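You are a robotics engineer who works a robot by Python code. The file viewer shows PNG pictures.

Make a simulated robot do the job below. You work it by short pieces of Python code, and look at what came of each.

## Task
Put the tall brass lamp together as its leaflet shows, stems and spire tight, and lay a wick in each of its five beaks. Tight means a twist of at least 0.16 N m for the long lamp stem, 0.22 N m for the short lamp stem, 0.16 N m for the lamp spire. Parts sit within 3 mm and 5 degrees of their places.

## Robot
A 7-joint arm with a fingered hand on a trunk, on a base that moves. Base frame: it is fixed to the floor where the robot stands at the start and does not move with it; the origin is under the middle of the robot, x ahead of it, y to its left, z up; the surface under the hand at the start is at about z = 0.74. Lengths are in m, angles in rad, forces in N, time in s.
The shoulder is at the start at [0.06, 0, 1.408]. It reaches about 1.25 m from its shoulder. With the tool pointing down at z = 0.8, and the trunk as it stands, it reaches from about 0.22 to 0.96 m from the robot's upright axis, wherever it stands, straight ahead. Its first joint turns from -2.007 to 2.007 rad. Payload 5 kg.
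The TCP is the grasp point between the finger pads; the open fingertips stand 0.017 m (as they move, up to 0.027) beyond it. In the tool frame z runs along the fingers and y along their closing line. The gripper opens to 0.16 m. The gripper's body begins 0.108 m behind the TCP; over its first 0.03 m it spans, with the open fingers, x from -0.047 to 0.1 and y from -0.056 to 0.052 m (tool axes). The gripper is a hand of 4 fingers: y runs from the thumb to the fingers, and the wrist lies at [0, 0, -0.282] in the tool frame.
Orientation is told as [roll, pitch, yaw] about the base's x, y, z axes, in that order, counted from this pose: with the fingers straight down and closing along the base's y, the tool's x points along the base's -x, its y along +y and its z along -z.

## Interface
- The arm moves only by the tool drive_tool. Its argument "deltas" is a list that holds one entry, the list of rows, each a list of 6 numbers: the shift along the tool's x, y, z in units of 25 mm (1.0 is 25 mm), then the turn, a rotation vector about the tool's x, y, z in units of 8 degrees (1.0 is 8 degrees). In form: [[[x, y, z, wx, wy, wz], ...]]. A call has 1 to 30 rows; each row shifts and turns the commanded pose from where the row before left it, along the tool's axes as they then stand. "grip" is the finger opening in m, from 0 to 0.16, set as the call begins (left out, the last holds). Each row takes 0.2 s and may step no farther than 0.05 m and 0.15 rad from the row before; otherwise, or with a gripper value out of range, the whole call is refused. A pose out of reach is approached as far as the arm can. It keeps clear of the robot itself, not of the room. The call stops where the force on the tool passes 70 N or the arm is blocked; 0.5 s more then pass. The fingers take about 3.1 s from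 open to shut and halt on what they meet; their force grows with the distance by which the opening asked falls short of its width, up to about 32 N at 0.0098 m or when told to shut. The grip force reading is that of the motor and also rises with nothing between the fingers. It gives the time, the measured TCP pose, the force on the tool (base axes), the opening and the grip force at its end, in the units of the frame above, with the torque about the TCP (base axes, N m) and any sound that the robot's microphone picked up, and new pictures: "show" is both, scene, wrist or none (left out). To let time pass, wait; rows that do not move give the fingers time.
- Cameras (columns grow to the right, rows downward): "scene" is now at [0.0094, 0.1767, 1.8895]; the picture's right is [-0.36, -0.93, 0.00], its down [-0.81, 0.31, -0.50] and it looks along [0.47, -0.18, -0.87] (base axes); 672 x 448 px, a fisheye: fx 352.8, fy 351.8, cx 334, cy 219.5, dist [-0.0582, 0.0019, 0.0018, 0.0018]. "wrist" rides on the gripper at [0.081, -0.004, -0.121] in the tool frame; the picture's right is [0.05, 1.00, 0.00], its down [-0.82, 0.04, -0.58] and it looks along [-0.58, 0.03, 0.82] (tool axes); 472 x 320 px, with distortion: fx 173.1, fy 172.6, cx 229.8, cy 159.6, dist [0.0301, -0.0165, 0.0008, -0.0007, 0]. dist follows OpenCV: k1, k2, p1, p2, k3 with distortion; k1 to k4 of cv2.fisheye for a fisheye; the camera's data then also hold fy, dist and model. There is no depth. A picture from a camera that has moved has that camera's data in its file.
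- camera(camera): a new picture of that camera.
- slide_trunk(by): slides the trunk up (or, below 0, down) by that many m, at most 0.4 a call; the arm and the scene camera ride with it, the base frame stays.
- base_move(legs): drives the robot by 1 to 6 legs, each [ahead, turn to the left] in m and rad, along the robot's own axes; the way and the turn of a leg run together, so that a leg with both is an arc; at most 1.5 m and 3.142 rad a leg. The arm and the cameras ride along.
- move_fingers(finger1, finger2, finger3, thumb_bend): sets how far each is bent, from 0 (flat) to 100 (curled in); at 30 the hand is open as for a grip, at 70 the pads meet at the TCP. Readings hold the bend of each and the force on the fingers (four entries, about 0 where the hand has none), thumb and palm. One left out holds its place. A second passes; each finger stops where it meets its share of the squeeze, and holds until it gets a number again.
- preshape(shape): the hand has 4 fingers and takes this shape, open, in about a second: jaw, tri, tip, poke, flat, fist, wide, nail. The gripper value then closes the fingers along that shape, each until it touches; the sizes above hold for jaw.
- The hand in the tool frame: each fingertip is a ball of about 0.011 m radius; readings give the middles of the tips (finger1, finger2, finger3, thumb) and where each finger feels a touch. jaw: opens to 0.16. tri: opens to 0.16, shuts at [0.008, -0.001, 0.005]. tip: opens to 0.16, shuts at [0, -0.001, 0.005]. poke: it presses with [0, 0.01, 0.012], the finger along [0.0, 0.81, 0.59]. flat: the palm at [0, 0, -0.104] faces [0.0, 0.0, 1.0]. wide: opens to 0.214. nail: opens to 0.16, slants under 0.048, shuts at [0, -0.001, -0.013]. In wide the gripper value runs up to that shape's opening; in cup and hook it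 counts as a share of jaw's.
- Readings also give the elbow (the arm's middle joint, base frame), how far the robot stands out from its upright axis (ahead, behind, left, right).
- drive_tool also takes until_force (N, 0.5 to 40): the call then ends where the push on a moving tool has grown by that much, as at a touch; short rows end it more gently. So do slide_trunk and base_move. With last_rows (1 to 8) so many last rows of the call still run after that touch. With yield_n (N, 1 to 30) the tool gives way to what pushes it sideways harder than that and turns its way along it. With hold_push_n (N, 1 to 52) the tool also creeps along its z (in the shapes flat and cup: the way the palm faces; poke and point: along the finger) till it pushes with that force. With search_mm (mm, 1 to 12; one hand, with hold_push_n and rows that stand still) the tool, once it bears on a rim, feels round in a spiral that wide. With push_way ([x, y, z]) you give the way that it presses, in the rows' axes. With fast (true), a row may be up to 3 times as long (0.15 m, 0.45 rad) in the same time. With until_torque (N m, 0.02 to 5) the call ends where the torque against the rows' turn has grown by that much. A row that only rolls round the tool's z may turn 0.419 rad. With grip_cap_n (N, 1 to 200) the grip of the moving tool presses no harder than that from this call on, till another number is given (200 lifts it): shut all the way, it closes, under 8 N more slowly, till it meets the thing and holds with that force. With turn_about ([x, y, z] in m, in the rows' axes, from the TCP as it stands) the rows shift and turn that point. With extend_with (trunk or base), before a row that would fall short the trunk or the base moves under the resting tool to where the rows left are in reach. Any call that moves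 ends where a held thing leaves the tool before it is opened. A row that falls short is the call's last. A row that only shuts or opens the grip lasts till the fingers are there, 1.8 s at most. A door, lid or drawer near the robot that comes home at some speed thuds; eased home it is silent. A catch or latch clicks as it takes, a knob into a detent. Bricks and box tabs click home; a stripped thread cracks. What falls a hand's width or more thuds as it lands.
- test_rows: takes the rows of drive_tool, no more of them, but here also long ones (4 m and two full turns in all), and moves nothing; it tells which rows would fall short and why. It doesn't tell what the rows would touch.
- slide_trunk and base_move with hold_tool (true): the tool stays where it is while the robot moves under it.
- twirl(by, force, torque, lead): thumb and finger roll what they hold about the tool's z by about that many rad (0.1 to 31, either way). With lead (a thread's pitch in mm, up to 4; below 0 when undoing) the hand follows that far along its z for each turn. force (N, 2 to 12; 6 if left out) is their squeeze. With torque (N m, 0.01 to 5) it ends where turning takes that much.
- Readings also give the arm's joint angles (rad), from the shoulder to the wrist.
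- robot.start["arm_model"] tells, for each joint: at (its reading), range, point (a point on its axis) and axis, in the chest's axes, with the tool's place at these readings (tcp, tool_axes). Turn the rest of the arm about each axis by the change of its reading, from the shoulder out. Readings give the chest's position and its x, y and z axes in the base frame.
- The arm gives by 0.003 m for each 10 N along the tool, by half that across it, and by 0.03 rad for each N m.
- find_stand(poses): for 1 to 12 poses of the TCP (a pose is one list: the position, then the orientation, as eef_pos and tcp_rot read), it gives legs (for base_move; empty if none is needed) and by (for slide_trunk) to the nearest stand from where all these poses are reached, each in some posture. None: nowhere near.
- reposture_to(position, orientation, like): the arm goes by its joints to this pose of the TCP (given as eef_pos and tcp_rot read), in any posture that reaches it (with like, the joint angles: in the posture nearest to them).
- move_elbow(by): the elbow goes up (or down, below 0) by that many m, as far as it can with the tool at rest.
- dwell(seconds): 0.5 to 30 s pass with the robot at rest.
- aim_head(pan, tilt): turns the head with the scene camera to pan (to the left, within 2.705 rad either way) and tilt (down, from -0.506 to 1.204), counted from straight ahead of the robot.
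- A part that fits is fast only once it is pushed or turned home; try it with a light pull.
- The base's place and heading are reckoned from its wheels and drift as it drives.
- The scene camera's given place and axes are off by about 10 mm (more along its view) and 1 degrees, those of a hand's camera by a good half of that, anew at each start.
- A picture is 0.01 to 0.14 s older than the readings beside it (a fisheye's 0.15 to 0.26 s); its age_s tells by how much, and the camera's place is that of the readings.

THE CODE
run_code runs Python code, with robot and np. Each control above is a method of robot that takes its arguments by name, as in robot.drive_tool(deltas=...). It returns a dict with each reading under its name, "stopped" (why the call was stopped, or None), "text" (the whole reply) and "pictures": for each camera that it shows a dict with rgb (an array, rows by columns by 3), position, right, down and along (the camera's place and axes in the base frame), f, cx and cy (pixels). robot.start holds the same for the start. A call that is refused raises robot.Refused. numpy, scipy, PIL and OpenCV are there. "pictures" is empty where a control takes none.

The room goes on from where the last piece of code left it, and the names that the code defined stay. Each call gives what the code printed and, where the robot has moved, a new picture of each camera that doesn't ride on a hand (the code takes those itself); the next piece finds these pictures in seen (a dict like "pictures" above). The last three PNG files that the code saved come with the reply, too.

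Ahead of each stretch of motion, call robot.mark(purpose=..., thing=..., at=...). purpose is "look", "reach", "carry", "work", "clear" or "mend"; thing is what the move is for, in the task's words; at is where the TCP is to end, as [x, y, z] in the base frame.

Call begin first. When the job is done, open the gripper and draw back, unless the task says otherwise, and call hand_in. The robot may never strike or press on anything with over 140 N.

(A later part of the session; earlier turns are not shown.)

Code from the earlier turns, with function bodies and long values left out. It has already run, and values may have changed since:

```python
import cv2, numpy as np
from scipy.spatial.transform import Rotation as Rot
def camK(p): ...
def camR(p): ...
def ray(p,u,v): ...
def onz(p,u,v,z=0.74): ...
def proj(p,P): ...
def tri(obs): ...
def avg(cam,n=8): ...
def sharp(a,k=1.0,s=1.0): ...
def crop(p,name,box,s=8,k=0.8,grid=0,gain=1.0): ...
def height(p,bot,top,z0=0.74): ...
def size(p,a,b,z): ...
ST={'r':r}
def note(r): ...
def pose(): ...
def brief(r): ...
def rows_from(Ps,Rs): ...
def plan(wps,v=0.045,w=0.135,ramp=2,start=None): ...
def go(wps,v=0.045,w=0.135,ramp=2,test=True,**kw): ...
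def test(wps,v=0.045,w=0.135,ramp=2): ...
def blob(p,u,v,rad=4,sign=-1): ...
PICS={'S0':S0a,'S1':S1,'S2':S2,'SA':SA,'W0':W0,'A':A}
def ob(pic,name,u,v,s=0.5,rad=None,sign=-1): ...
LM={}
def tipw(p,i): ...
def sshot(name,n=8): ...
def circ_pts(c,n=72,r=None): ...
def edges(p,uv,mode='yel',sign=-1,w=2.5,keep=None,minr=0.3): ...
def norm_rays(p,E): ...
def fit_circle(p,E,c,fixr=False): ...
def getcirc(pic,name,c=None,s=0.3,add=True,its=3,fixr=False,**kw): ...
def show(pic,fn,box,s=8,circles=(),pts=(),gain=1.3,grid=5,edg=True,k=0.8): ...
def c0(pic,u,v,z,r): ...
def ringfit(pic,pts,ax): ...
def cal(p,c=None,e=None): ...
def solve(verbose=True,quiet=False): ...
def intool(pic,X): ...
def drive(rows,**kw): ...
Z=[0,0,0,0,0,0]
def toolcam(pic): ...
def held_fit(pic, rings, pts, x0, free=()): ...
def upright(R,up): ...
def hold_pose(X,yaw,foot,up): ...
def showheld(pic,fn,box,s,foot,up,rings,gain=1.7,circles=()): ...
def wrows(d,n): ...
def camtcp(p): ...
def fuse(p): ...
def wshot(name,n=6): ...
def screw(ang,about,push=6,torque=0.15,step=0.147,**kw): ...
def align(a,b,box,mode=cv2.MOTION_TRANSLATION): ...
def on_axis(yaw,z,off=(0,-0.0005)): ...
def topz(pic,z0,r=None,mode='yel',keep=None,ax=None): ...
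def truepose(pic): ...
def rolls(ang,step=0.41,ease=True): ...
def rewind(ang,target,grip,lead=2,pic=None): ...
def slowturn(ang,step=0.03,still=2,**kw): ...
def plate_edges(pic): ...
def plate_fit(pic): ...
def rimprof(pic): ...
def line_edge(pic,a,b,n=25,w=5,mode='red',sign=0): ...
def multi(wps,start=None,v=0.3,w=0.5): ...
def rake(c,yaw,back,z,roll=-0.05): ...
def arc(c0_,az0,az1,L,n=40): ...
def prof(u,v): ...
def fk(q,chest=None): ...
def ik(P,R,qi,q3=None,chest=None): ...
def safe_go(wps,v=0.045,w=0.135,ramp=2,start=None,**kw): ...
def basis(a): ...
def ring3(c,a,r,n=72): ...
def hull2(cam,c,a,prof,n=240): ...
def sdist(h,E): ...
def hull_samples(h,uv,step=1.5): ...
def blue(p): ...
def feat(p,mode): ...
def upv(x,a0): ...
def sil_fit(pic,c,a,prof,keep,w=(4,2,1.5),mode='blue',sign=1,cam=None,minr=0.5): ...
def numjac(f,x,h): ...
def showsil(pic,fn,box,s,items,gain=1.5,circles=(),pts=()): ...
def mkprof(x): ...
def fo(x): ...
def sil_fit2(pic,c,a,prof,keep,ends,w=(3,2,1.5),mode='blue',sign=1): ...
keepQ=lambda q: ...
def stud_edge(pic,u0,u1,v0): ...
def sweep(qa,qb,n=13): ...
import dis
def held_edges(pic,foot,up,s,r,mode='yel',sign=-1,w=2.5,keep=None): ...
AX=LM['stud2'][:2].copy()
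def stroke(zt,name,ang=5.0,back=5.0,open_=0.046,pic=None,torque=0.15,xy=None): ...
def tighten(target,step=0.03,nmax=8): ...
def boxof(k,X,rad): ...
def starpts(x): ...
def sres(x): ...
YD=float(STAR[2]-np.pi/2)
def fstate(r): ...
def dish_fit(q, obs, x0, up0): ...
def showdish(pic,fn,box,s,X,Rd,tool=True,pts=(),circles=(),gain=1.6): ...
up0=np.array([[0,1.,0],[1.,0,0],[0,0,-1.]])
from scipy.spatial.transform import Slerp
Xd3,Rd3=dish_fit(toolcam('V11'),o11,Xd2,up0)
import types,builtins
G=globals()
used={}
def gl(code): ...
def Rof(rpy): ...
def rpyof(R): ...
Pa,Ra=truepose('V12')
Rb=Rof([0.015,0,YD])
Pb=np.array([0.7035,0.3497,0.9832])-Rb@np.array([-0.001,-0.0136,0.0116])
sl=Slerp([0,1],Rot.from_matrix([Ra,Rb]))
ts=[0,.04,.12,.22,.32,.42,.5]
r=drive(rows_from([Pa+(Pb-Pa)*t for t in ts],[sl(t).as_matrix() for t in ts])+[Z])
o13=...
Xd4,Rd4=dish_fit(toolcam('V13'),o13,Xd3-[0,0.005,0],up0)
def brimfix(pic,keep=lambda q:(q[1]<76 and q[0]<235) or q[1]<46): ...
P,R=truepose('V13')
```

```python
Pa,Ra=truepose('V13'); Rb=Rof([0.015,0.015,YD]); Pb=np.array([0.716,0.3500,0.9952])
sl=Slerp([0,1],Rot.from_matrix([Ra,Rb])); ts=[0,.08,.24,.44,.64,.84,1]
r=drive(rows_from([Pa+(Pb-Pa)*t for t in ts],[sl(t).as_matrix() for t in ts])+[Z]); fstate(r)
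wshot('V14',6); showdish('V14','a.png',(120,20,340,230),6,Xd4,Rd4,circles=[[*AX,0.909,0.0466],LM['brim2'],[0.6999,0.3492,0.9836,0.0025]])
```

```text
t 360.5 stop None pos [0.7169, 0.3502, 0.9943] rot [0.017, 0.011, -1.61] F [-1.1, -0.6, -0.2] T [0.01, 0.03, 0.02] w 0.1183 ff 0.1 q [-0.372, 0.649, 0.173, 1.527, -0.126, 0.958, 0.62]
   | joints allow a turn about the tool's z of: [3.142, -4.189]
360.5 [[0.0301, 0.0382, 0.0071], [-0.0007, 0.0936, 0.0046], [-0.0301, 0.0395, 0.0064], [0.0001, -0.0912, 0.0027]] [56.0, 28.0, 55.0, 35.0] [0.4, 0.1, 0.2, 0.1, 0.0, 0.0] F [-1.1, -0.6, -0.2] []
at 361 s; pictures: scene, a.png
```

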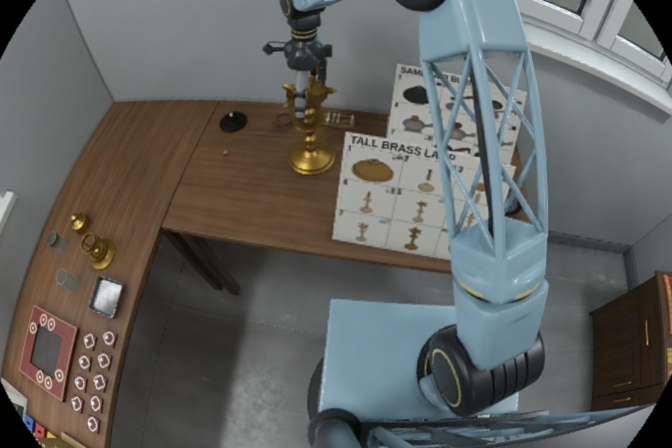

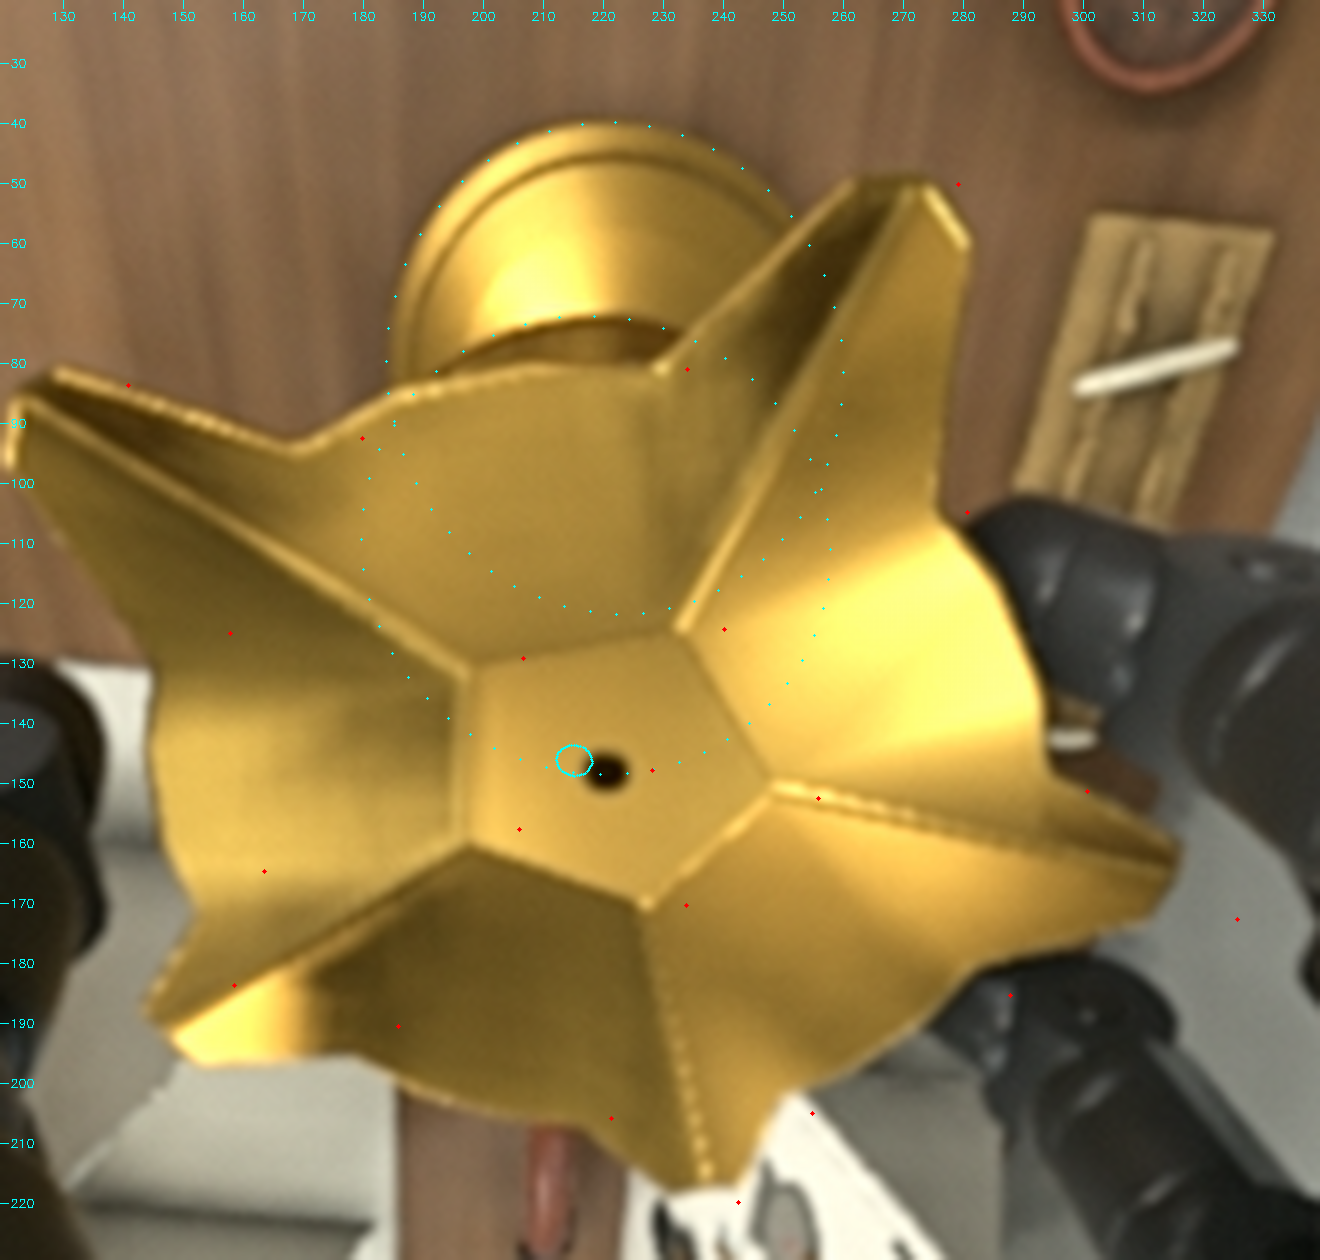

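```python
o14=dict(f=[(233,124.3),(248.7,151),(227.2,170.3),(197,160.5),(196.7,131)],t=[(271,49),(315.5,164),(237.3,217.5),(146.5,191.5),(122.5,85)],n=[(229.5,80.3),(275.8,104),(295,148),(282,181),(250.3,201.8),(216.5,207.5),(178.5,195.5),(152,171.5),(145.3,129),(168.7,93.8)],h=[(220.3,148.2)])
Xd5,Rd5=dish_fit(toolcam('V14'),o14,Xd4-[0,0.007,0],up0)
brimfix('V14',keep=lambda q:(q[1]<78 and q[0]<225) or q[1]<50)
P,R=truepose('V14'); print(P,'hole',P+R@Xd5,'up',R@Rd5[:,2],np.degrees(np.arccos((R@Rd5[:,2])[2])))
for nm,a in(('thumb',np.pi),('f1',0.52),('f3',-0.52)):
    a2=a+(0.0 ); e=Xd5+Rd5@[0.0567*np.cos(a2),0.0567*np.sin(a2),0.017]; print(nm,e)
show('V14','a.png',(60,90,200,220),s=8,gain=3,edg=False,grid=10)
show('V6','b.png',(60,90,200,220),s=8,gain=3,edg=False,grid=10)
```

```text
dish [-0.0016 -0.0118  0.0111] up [ 0.0074  0.0009 -1.    ] beak [-0.0441  0.999   0.0005] rms 0.62
V14 brim2 [0.7005 0.3495 0.7432 0.0745] 24
scene [-0.004   0.0112  0.0015 -0.0126  0.0069  0.0012]
wrist [-0.0046  0.003   0.007   0.0063  0.001  -0.0136] +- [0.0004 0.0005 0.0006 0.0014 0.0014 0.0016]
zt 0.7403 0.0006 cost 97.7
[0.7158 0.3503 0.9942] hole [0.7041 0.3493 0.9829] up [-0.015  -0.0031  0.9999] 0.8779337935183957
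thumb [ 0.0011 -0.0684 -0.0059]
f1 [ 0.0245  0.0386 -0.0056]
f3 [-0.0318  0.0362 -0.006 ]
at 361 s; pictures: a.png, b.png
```

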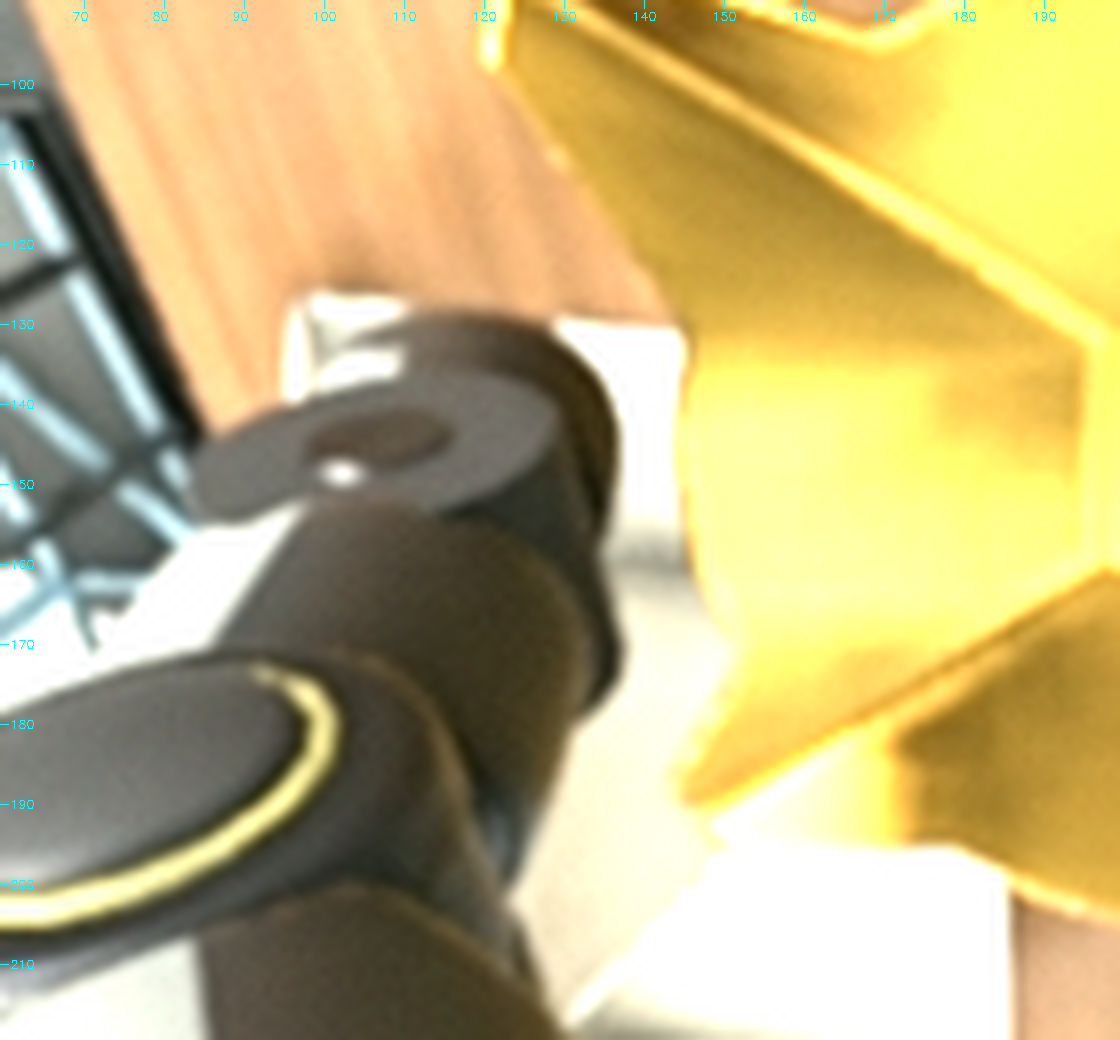

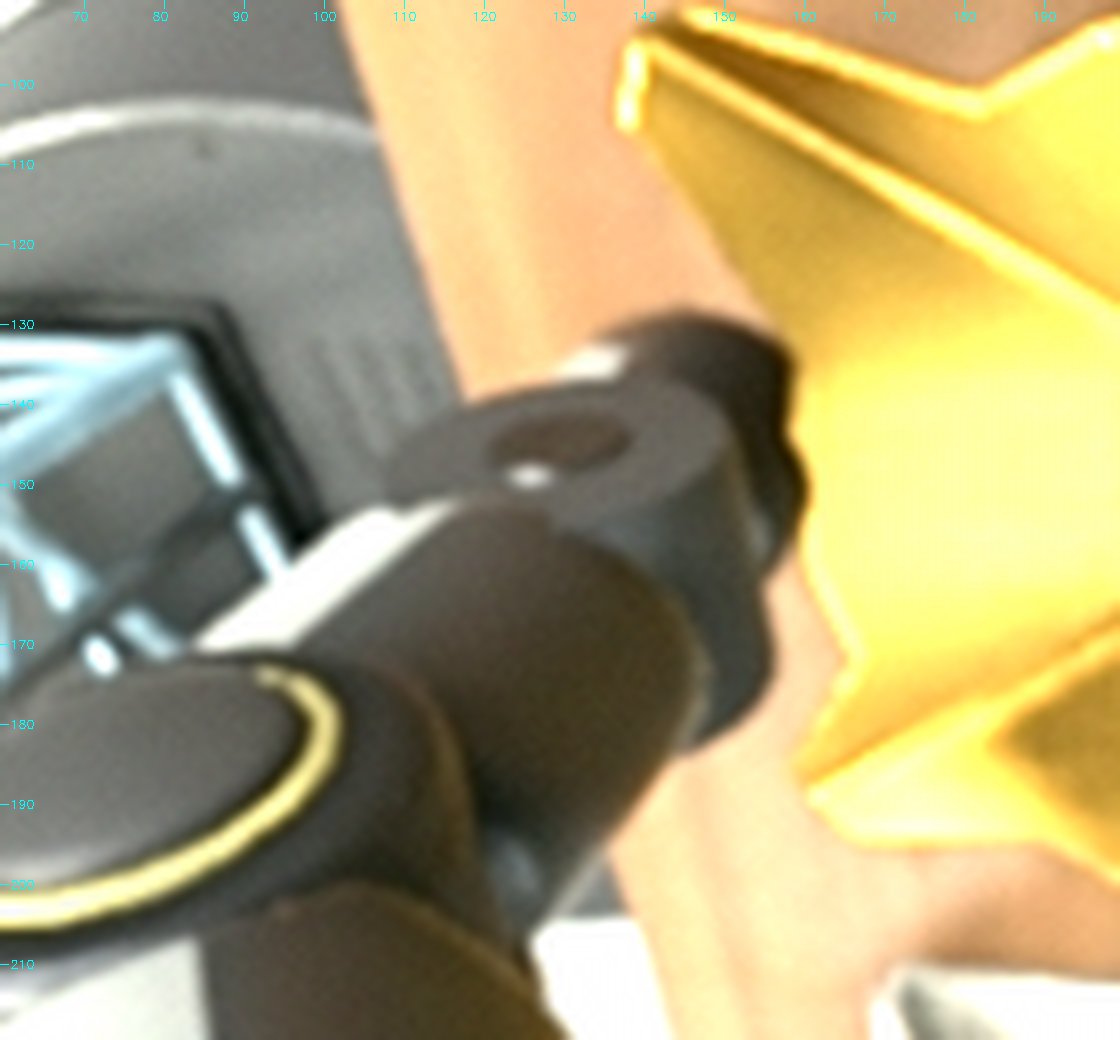

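```python
r=note(robot.move_fingers(thumb_bend=37)); fstate(r)
r=note(robot.dwell(seconds=0.5)); fstate(r)
wshot('V15',6); showdish('V15','a.png',(80,20,340,230),5,Xd5,Rd5,circles=[[0.6999,0.3492,0.9836,0.0025]])
```

```text
361.4 [[0.0301, 0.0382, 0.0071], [-0.0007, 0.0936, 0.0046], [-0.0301, 0.0395, 0.0064], [0.0003, -0.0829, 0.0037]] [56.0, 28.0, 55.0, 38.0] [0.3, 0.1, 0.2, 0.0, 0.2, 0.0] F [-0.3, 0.2, 0.2] ['mean force: [0.48, 0.08, -0.06]']
361.9 [[0.0301, 0.0382, 0.0071], [-0.0007, 0.0936, 0.0046], [-0.0301, 0.0395, 0.0064], [0.0003, -0.0829, 0.0037]] [56.0, 28.0, 55.0, 38.0] [0.2, 0.0, 0.3, 0.0, 0.2, 0.0] F [0.2, 1.1, -1.9] ['mean force: [0.29, -0.09, -0.62]']
at 362 s; pictures: scene, a.png
```

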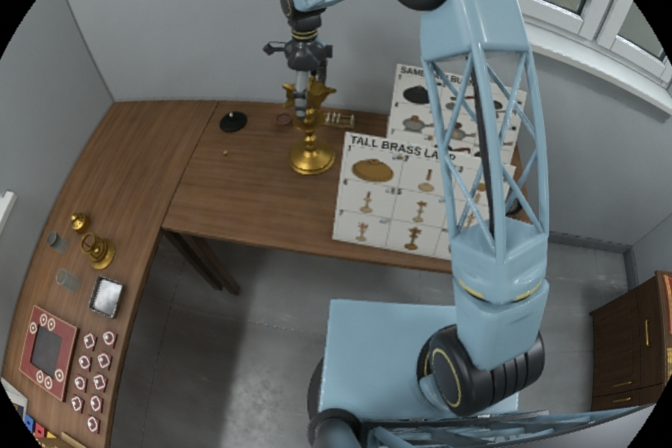

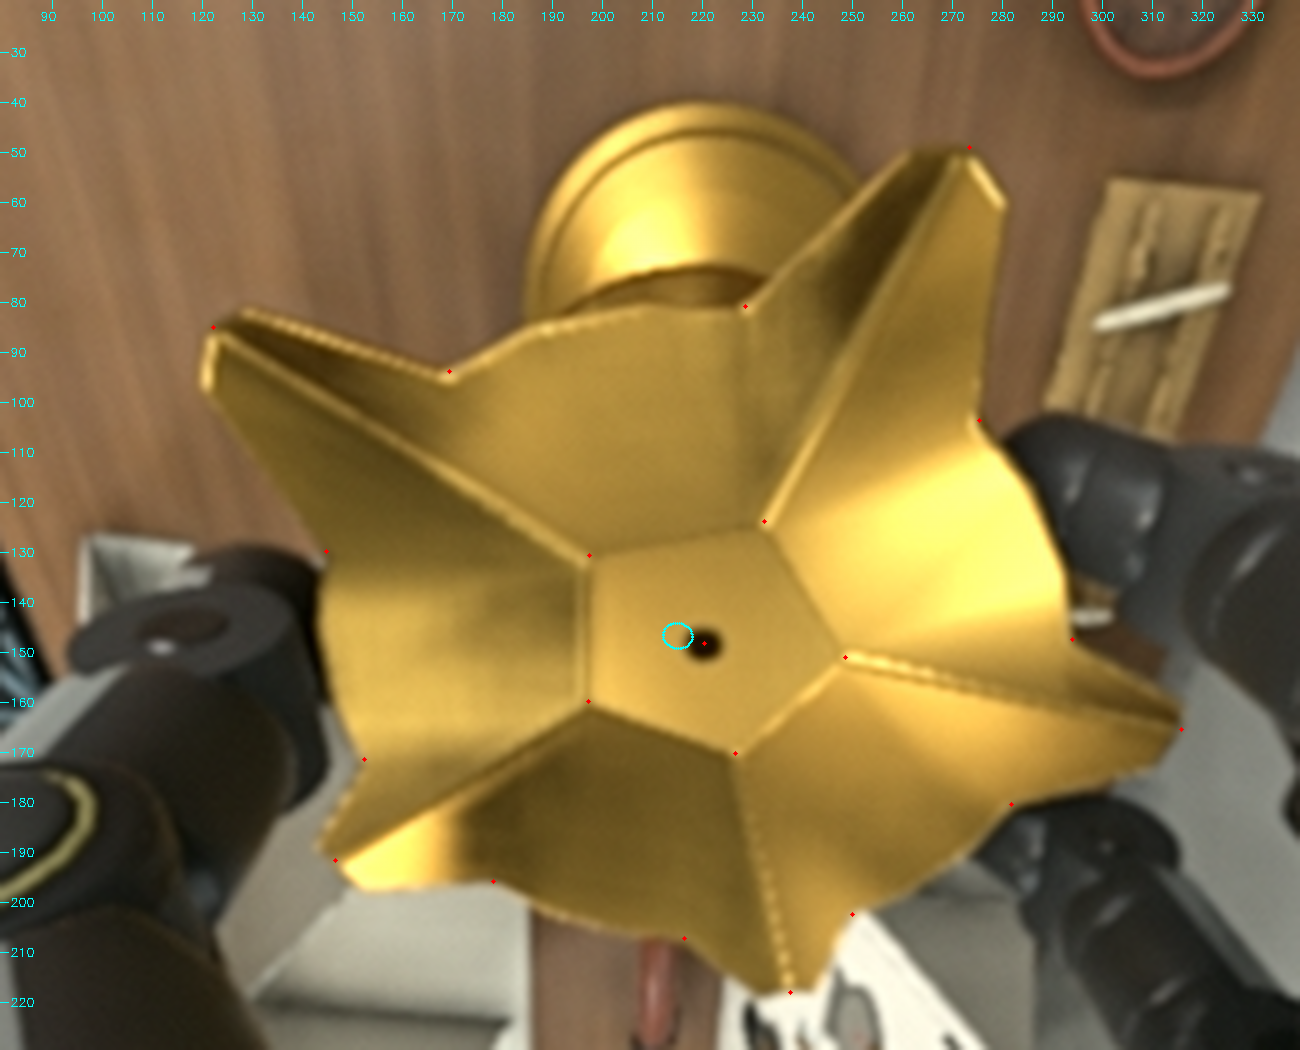

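```python
r=note(robot.move_fingers(thumb_bend=38.2)); fstate(r)
wshot('V16',6); showdish('V16','a.png',(100,20,340,230),5,Xd5,Rd5,circles=[[0.6999,0.3492,0.9836,0.0025]])
for k in ('V14','V15','V16'): print(k,blob(PICS[k],221,148.2,6,-1))
```

```text
363.2 [[0.0297, 0.0381, 0.0052], [-0.0007, 0.0936, 0.0046], [-0.0302, 0.0406, 0.0072], [0.0003, -0.0829, 0.0037]] [56.0, 28.0, 55.0, 38.0] [0.1, 0.1, 0.2, 0.1, 0.2, 0.0] F [0.2, -0.1, 0.4] ['mean force: [-0.3, 0.16, 0.18]']
V14 [220.5786 148.1688]
V15 [220.2859 148.4541]
V16 [220.2975 148.3954]
at 363 s; pictures: scene, a.png
```

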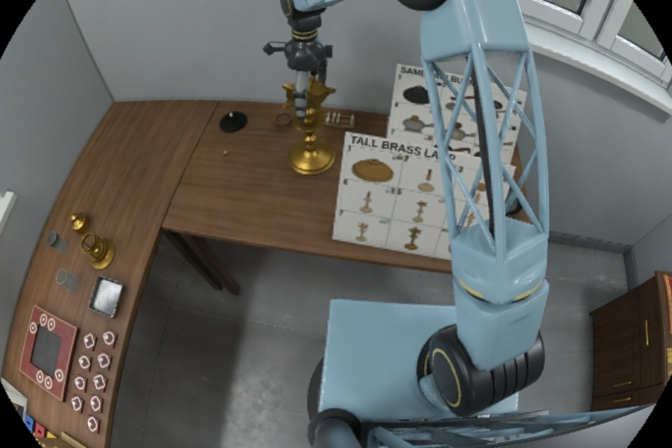

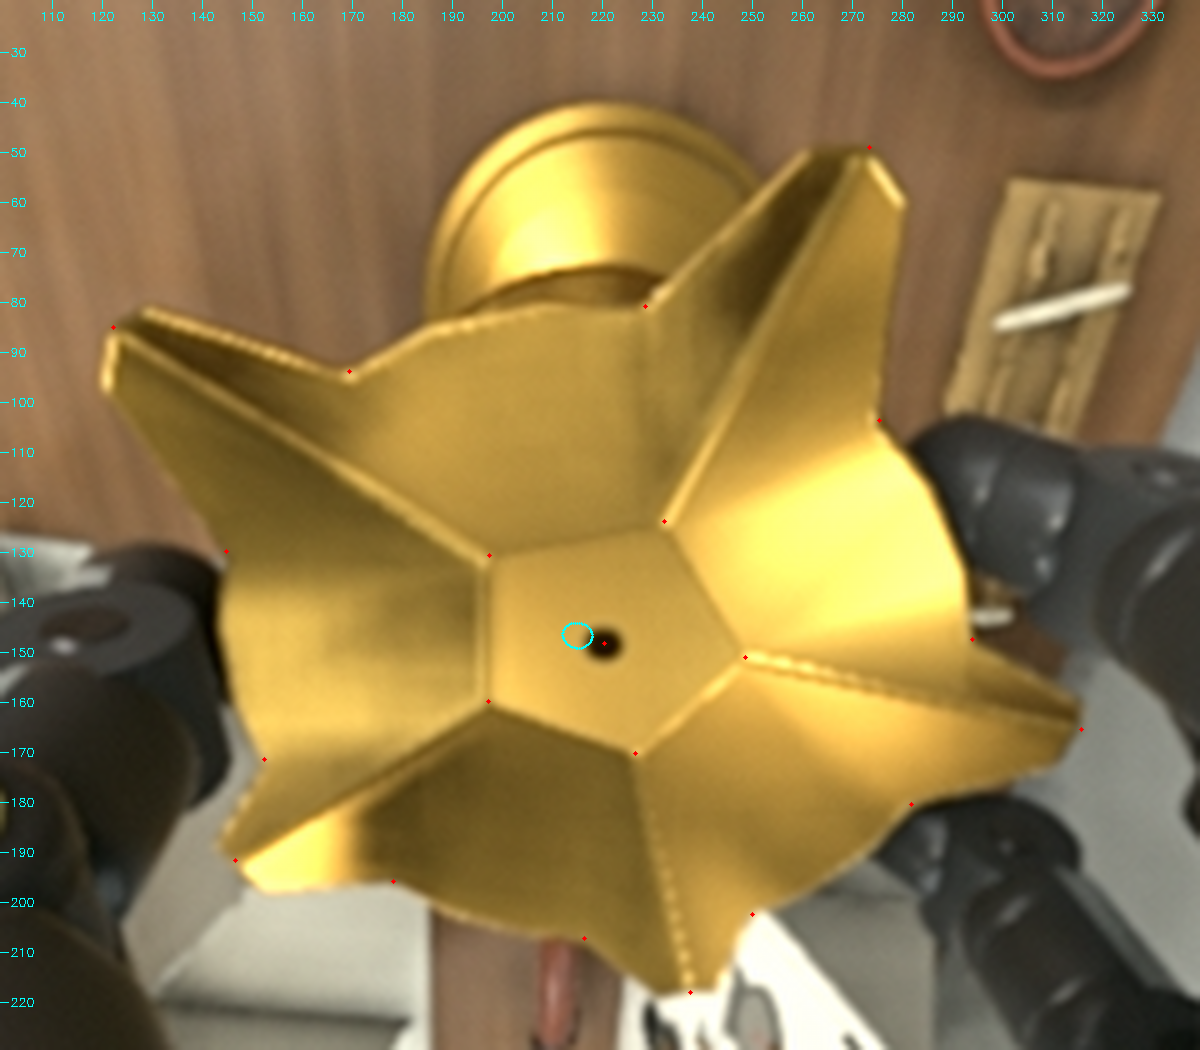

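```python
r=note(robot.move_fingers(thumb_bend=40)); fstate(r)
wshot('V17',6); showdish('V17','a.png',(100,20,340,230),5,Xd5,Rd5,circles=[[0.6999,0.3492,0.9836,0.0025]])
print(blob(PICS['V17'],221,148.2,6,-1))
```

```text
364.1 [[0.0303, 0.0402, 0.0064], [-0.0007, 0.0936, 0.0046], [-0.0301, 0.0422, 0.0068], [0.0, -0.076, 0.004]] [55.0, 28.0, 54.0, 42.0] [2.7, 0.0, 2.7, 0.1, 5.7, 0.0] F [-0.7, -1.3, 0.0] ['mean force: [-0.45, -0.06, 0.04]', 'touch: [[0.0261, 0.0402, -0.006], -, [-0.0273, 0.0412, -0.0054], [-0.0005, -0.0643, -0.0096]]']
[224.3348 149.118 ]
at 364 s; pictures: scene, a.png
```

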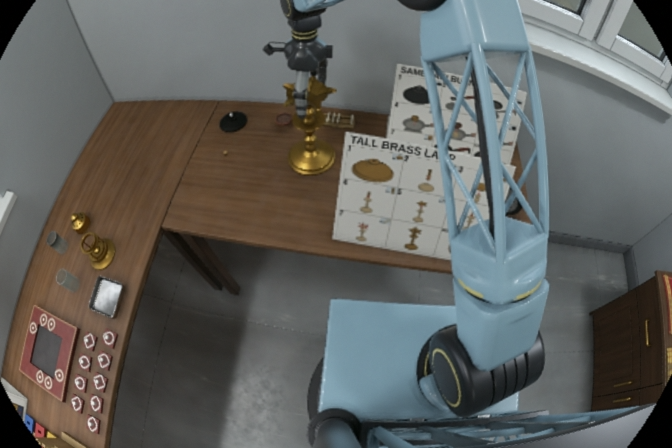

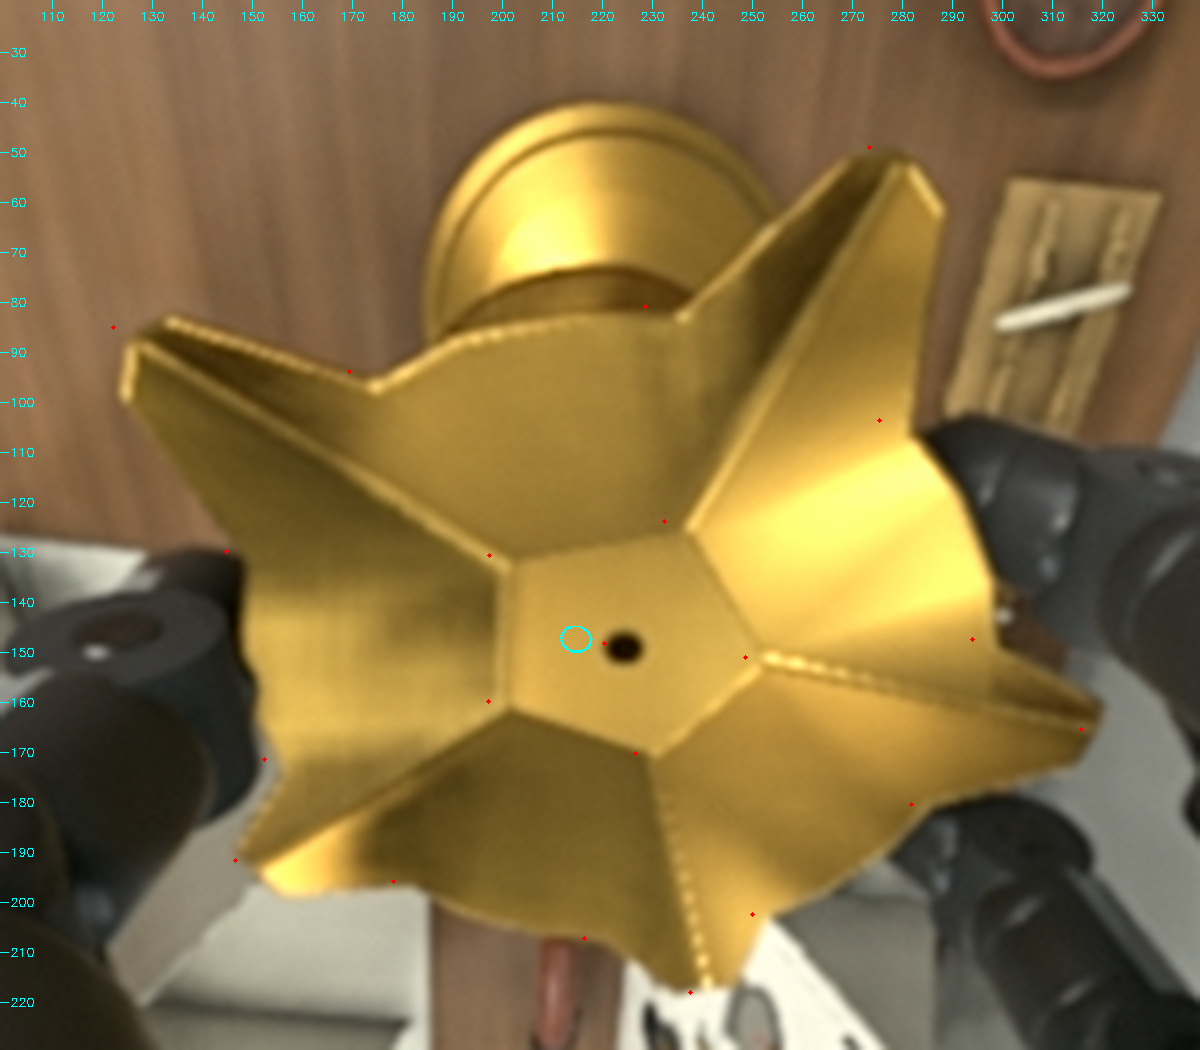

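```python
o17=dict(f=[(237.8,125),(252.3,151),(230.7,170.5),(201,161.5),(201,132.3)],t=[(278.5,50.5),(320,164),(240.8,217.5),(149.5,193),(126.5,87)],n=[(236,82.3),(282,106),(299.3,148.5),(285.5,181),(254,202.3),(220,208),(182,196.5),(156,173),(148.5,131),(174.5,96)],h=[(224.3,149)])
Xd6,Rd6=dish_fit(toolcam('V17'),o17,Xd5+[0,0.003,0],up0)
for k in('V15','V16','V17'): getcirc(k,'brim2',add=True,mode='yel',w=2.5,keep=lambda q:(q[1]<78 and q[0]<225) or q[1]<52)
solve(verbose=False,quiet=True)
for k in('V14','V15','V16','V17'):
    P,R=truepose(k); print(P,rpyof(R))
print(P,'hole',P+R@Xd6,'up',R@Rd6[:,2],np.degrees(np.arccos((R@Rd6[:,2])[2])),LM['brim2'],LM['stud2'])
```

```text
dish [-0.0015 -0.0086  0.0102] up [-0.0104  0.021  -0.9997] beak [-0.0465  0.9987  0.0215] rms 0.61
V15 brim2 [0.7004 0.3492 0.7432 0.0749] 23
V16 brim2 [0.7005 0.3493 0.7432 0.0747] 24
V17 brim2 [0.7004 0.3492 0.7432 0.0748] 23
scene [-0.004   0.0112  0.0015 -0.0126  0.0069  0.0012]
wrist [-0.0046  0.003   0.007   0.0063  0.0009 -0.0136] +- [0.0004 0.0005 0.0006 0.0014 0.0014 0.0016]
zt 0.7403 0.0006 cost 98.9
[0.7159 0.3502 0.9942] [ 0.0159  0.0111 -1.6105]
[0.7162 0.3505 0.994 ] [ 0.016   0.011  -1.6116]
[0.7161 0.3505 0.9941] [ 0.0159  0.0111 -1.6117]
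[0.7164 0.3505 0.993 ] [ 0.0158  0.0107 -1.6116]
[0.7164 0.3505 0.993 ] hole [0.708  0.3495 0.9827] up [ 0.0044 -0.0213  0.9998] 1.247897670971254 [0.6999 0.3491 0.7431 0.075 ] [0.7002 0.3492 0.9075]
at 364 s; pictures: none, as the robot has not moved
```

```python
robot.mark(purpose='carry',thing='star oil dish',at=[0.7084,0.3502,0.981])
r=drive(wrows([-0.001,0,0.0017],1)+wrows([-0.0066,-0.0003,0.0003],3)+[Z]*2); fstate(r)
wshot('V18',8); showdish('V18','a.png',(100,20,340,230),5,Xd6,Rd6,circles=[[0.7000,0.3492,0.983,0.0025]])
print(blob(PICS['V18'],224.3,149.1,6,-1))
brimfix('V18',keep=lambda q:(q[1]<78 and q[0]<225) or q[1]<52); P,R=truepose('V18'); print(P,'hole',P+R@Xd6)
```

```text
t 365.4 stop None pos [0.7112, 0.3491, 0.9959] rot [0.017, 0.011, -1.612] F [0.0, -0.5, -2.0] T [0.03, 0.0, 0.0] w 0.1035 ff 5.7 q [-0.374, 0.635, 0.173, 1.548, -0.124, 0.949, 0.623]
   | mean force: [0.17, 0.18, -1.11]
   | touch: [[0.0259, 0.0409, -0.0071], -, [-0.0281, 0.042, -0.0066], [0.0, -0.0636, -0.0086]]
   | joints allow a turn about the tool's z of: [3.142, -4.189]
365.4 [[0.0303, 0.0402, 0.0064], [-0.0007, 0.0936, 0.0046], [-0.0301, 0.0422, 0.0068], [0.0002, -0.0758, 0.0052]] [55.0, 28.0, 54.0, 44.0] [2.8, 0.0, 2.9, 0.1, 5.4, 0.0] F [0.0, -0.5, -2.0] ['mean force: [0.17, 0.18, -1.11]', 'touch: [[0.0259, 0.0409, -0.0071], -, [-0.0281, 0.042, -0.0066], [0.0, -0.0636, -0.0086]]']
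[225.6183 148.8418]
V18 brim2 [0.7005 0.3491 0.7431 0.0753] 24
scene [-0.004   0.0112  0.0015 -0.0125  0.0069  0.0012]
wrist [-0.0046  0.003   0.007   0.0063  0.0008 -0.0137] +- [0.0004 0.0005 0.0006 0.0014 0.0014 0.0016]
zt 0.7403 0.0006 cost 99.3
[0.7098 0.3498 0.9964] hole [0.7014 0.3488 0.986 ]
at 365 s; pictures: scene, a.png
```

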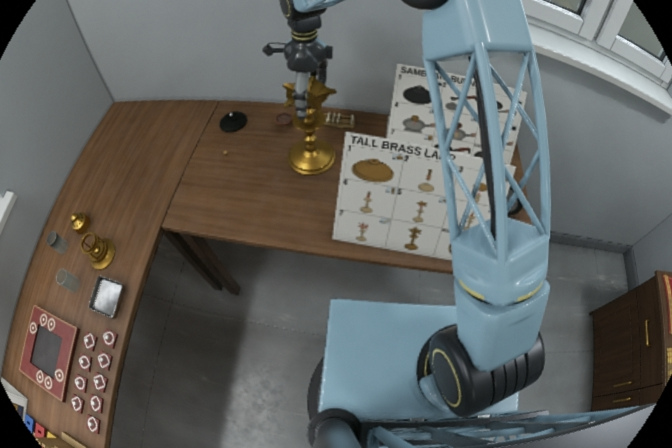

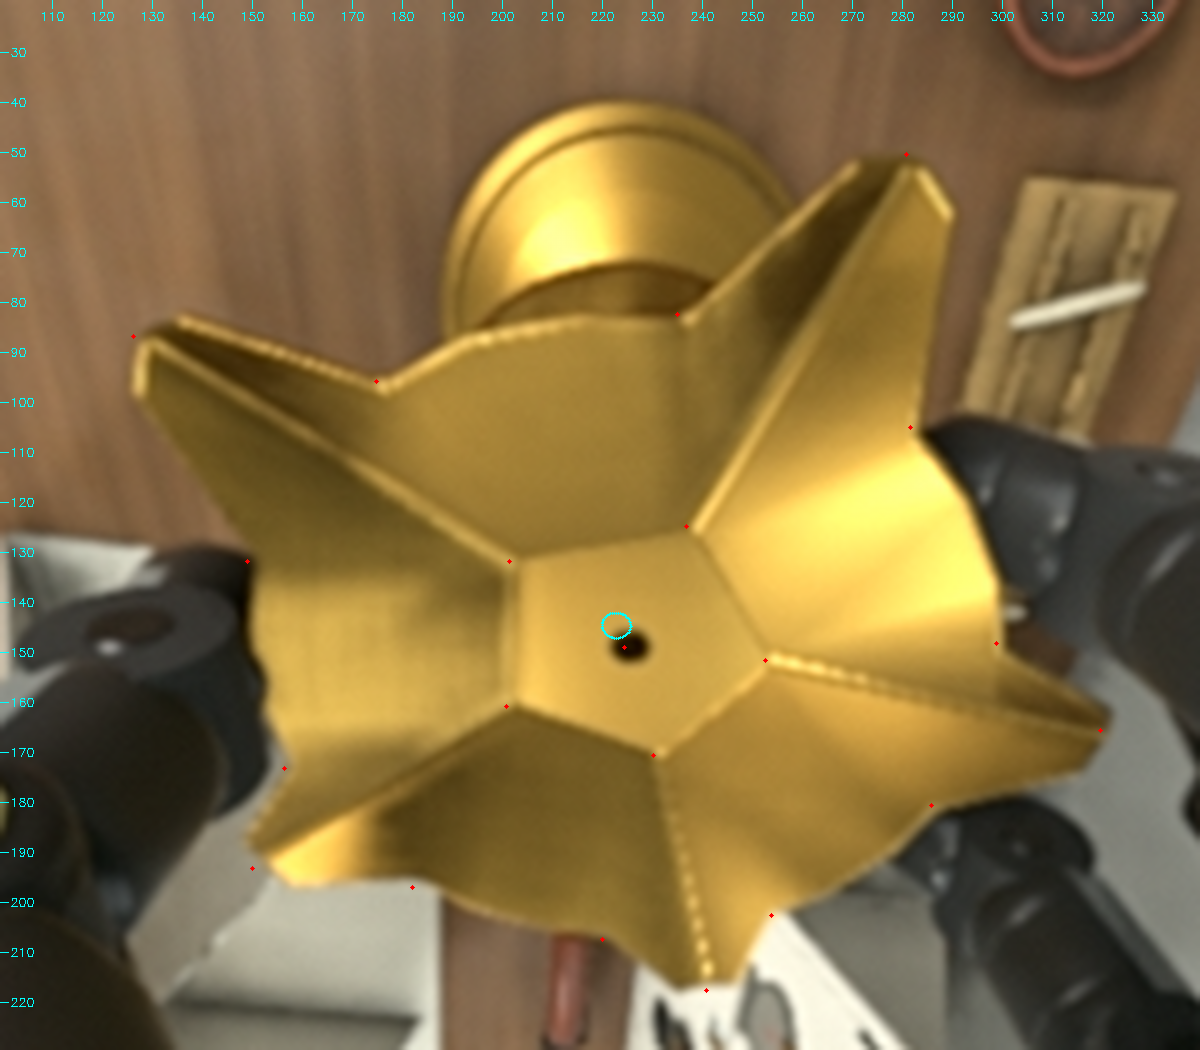

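```python
o18=dict(f=[(239,125.3),(253.5,151.3),(231.7,170.3),(202.3,160.5),(202.3,131.8)],t=[(280,51),(321.7,165),(241.3,216.7),(151,190.5),(129,86.5)],n=[(237.3,83),(283.3,107),(300.3,149.3),(286.5,181.7),(254.5,202),(221,207),(183,195),(157.3,171),(150.3,130.5),(176.3,96.3)],h=[(225.6,148.8)])
Xd7,Rd7=dish_fit(toolcam('V18'),o18,Xd6,up0)
H=P+R@Xd7; print(H,R@Rd7[:,2]); d=np.array([0.7001,0.3492,H[2]])-H; print(d)
r=drive(wrows(d,2)+[Z]*2); fstate(r)
wshot('V19',8); hb=blob(PICS['V19'],225.6,148.8,6,-1); print(hb)
brimfix('V19',keep=lambda q:(q[1]<78 and q[0]<225) or q[1]<52); P,R=truepose('V19'); print(P,'hole',P+R@Xd7)
showdish('V19','a.png',(100,20,340,230),5,Xd7,Rd7,circles=[[0.7000,0.3492,0.983,0.0025]])
```

```text
dish [-0.0014 -0.0075  0.0107] up [-0.0241 -0.0035 -0.9997] beak [-0.0486  0.9988 -0.0024] rms 0.69
[0.7025 0.3488 0.9855] [-0.0206 -0.0349  0.9992]
[-0.0024  0.0004  0.    ]
t 366.3 stop None pos [0.7077, 0.3501, 0.9954] rot [0.017, 0.011, -1.612] F [0.6, 1.1, -1.5] T [0.03, -0.01, 0.02] w 0.1035 ff 5.3 q [-0.375, 0.63, 0.173, 1.557, -0.124, 0.946, 0.627]
   | mean force: [-0.34, -0.38, -0.77]
   | touch: [[0.0257, 0.0407, -0.0076], -, [-0.0282, 0.0416, -0.007], [0.0, -0.0636, -0.0093]]
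   | joints allow a turn about the tool's z of: [3.142, -4.189]
366.3 [[0.0303, 0.0402, 0.0064], [-0.0007, 0.0936, 0.0046], [-0.0301, 0.0422, 0.0068], [0.0002, -0.0758, 0.0052]] [55.0, 28.0, 54.0, 44.0] [2.8, 0.0, 3.0, 0.1, 5.4, 0.0] F [0.6, 1.1, -1.5] ['mean force: [-0.34, -0.38, -0.77]', 'touch: [[0.0257, 0.0407, -0.0076], -, [-0.0282, 0.0416, -0.007], [0.0, -0.0636, -0.0093]]']
[225.6091 148.8299]
V19 brim2 [0.7004 0.349  0.743  0.0747] 24
scene [-0.004   0.0112  0.0015 -0.0126  0.0069  0.0012]
wrist [-0.0046  0.003   0.007   0.0063  0.0008 -0.0137] +- [0.0004 0.0005 0.0006 0.0014 0.0014 0.0016]
zt 0.7403 0.0006 cost 99.6
[0.7065 0.3501 0.9956] hole [0.6991 0.349  0.9847]
at 366 s; pictures: scene, a.png
```

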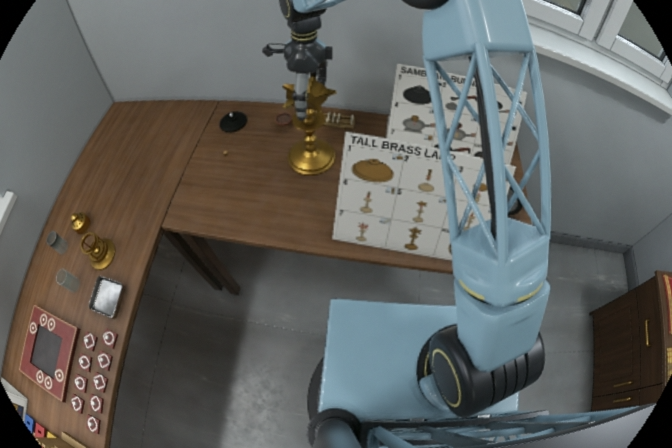

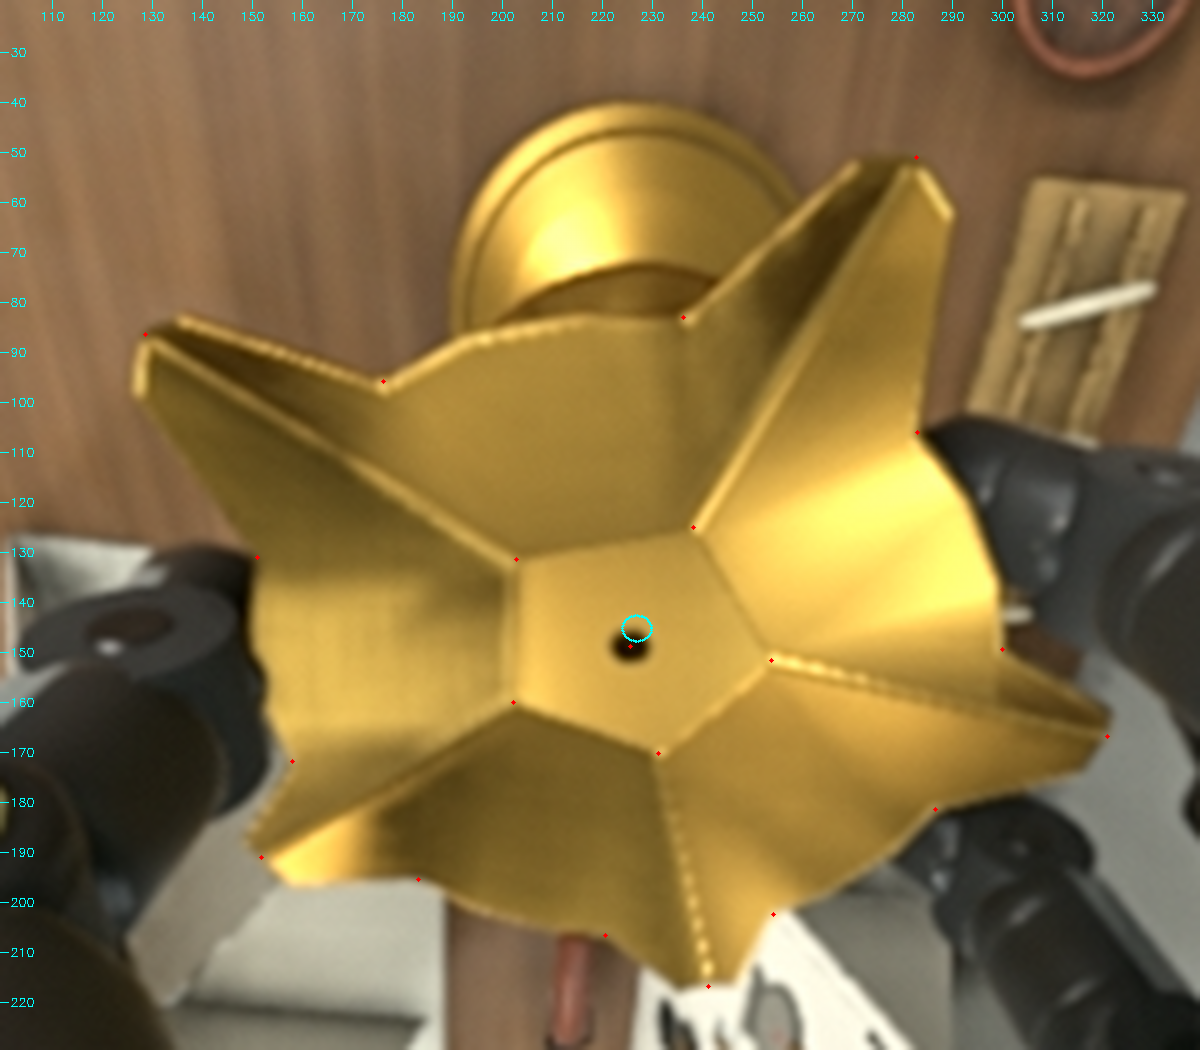

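```python
r=drive(wrows([0.0009,0.0001,0],1)+[Z]+wrows([0,0,-0.004],5)+wrows([0,0,-0.012],8),until_force=2.2); fstate(r)
wshot('V20',8); hb=blob(PICS['V20'],225.6,148.8,6,-1); print(hb)
brimfix('V20',keep=lambda q:(q[1]<78 and q[0]<225) or q[1]<52); P,R=truepose('V20'); print(P,'hole',P+R@Xd7)
showdish('V20','a.png',(100,20,340,230),5,Xd7,Rd7,circles=[[0.7000,0.3492,0.983,0.0025]])
```

```text
t 369.8 stop None pos [0.7081, 0.3505, 0.9811] rot [0.015, 0.011, -1.612] F [1.1, 0.9, -0.9] T [-0.01, 0.05, 0.01] w 0.1049 ff 0.7 q [-0.377, 0.649, 0.169, 1.559, -0.126, 0.925, 0.627]
   | touch: [[0.0262, 0.0402, -0.0092], -, [-0.0262, 0.0419, -0.0094], [-0.0013, -0.0643, -0.0116]]
   | joints allow a turn about the tool's z of: [3.142, -4.189]
369.8 [[0.0298, 0.0389, 0.0069], [-0.0007, 0.0936, 0.0046], [-0.03, 0.0412, 0.0067], [-0.0005, -0.0769, 0.0044]] [56.0, 28.0, 55.0, 40.0] [0.8, 0.0, 0.6, 0.0, 0.5, 0.0] F [1.1, 0.9, -0.9] ['touch: [[0.0262, 0.0402, -0.0092], -, [-0.0262, 0.0419, -0.0094], [-0.0013, -0.0643, -0.0116]]']
[227.8212 149.5445]
V20 brim2 [0.7004 0.3488 0.743  0.075 ] 23
scene [-0.004   0.0112  0.0015 -0.0126  0.0069  0.0012]
wrist [-0.0046  0.003   0.007   0.0063  0.0008 -0.0137] +- [0.0004 0.0005 0.0006 0.0014 0.0014 0.0016]
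zt 0.7403 0.0006 cost 100.0
[0.7077 0.3503 0.9807] hole [0.7004 0.3493 0.9699]
at 370 s; pictures: scene, a.png
```

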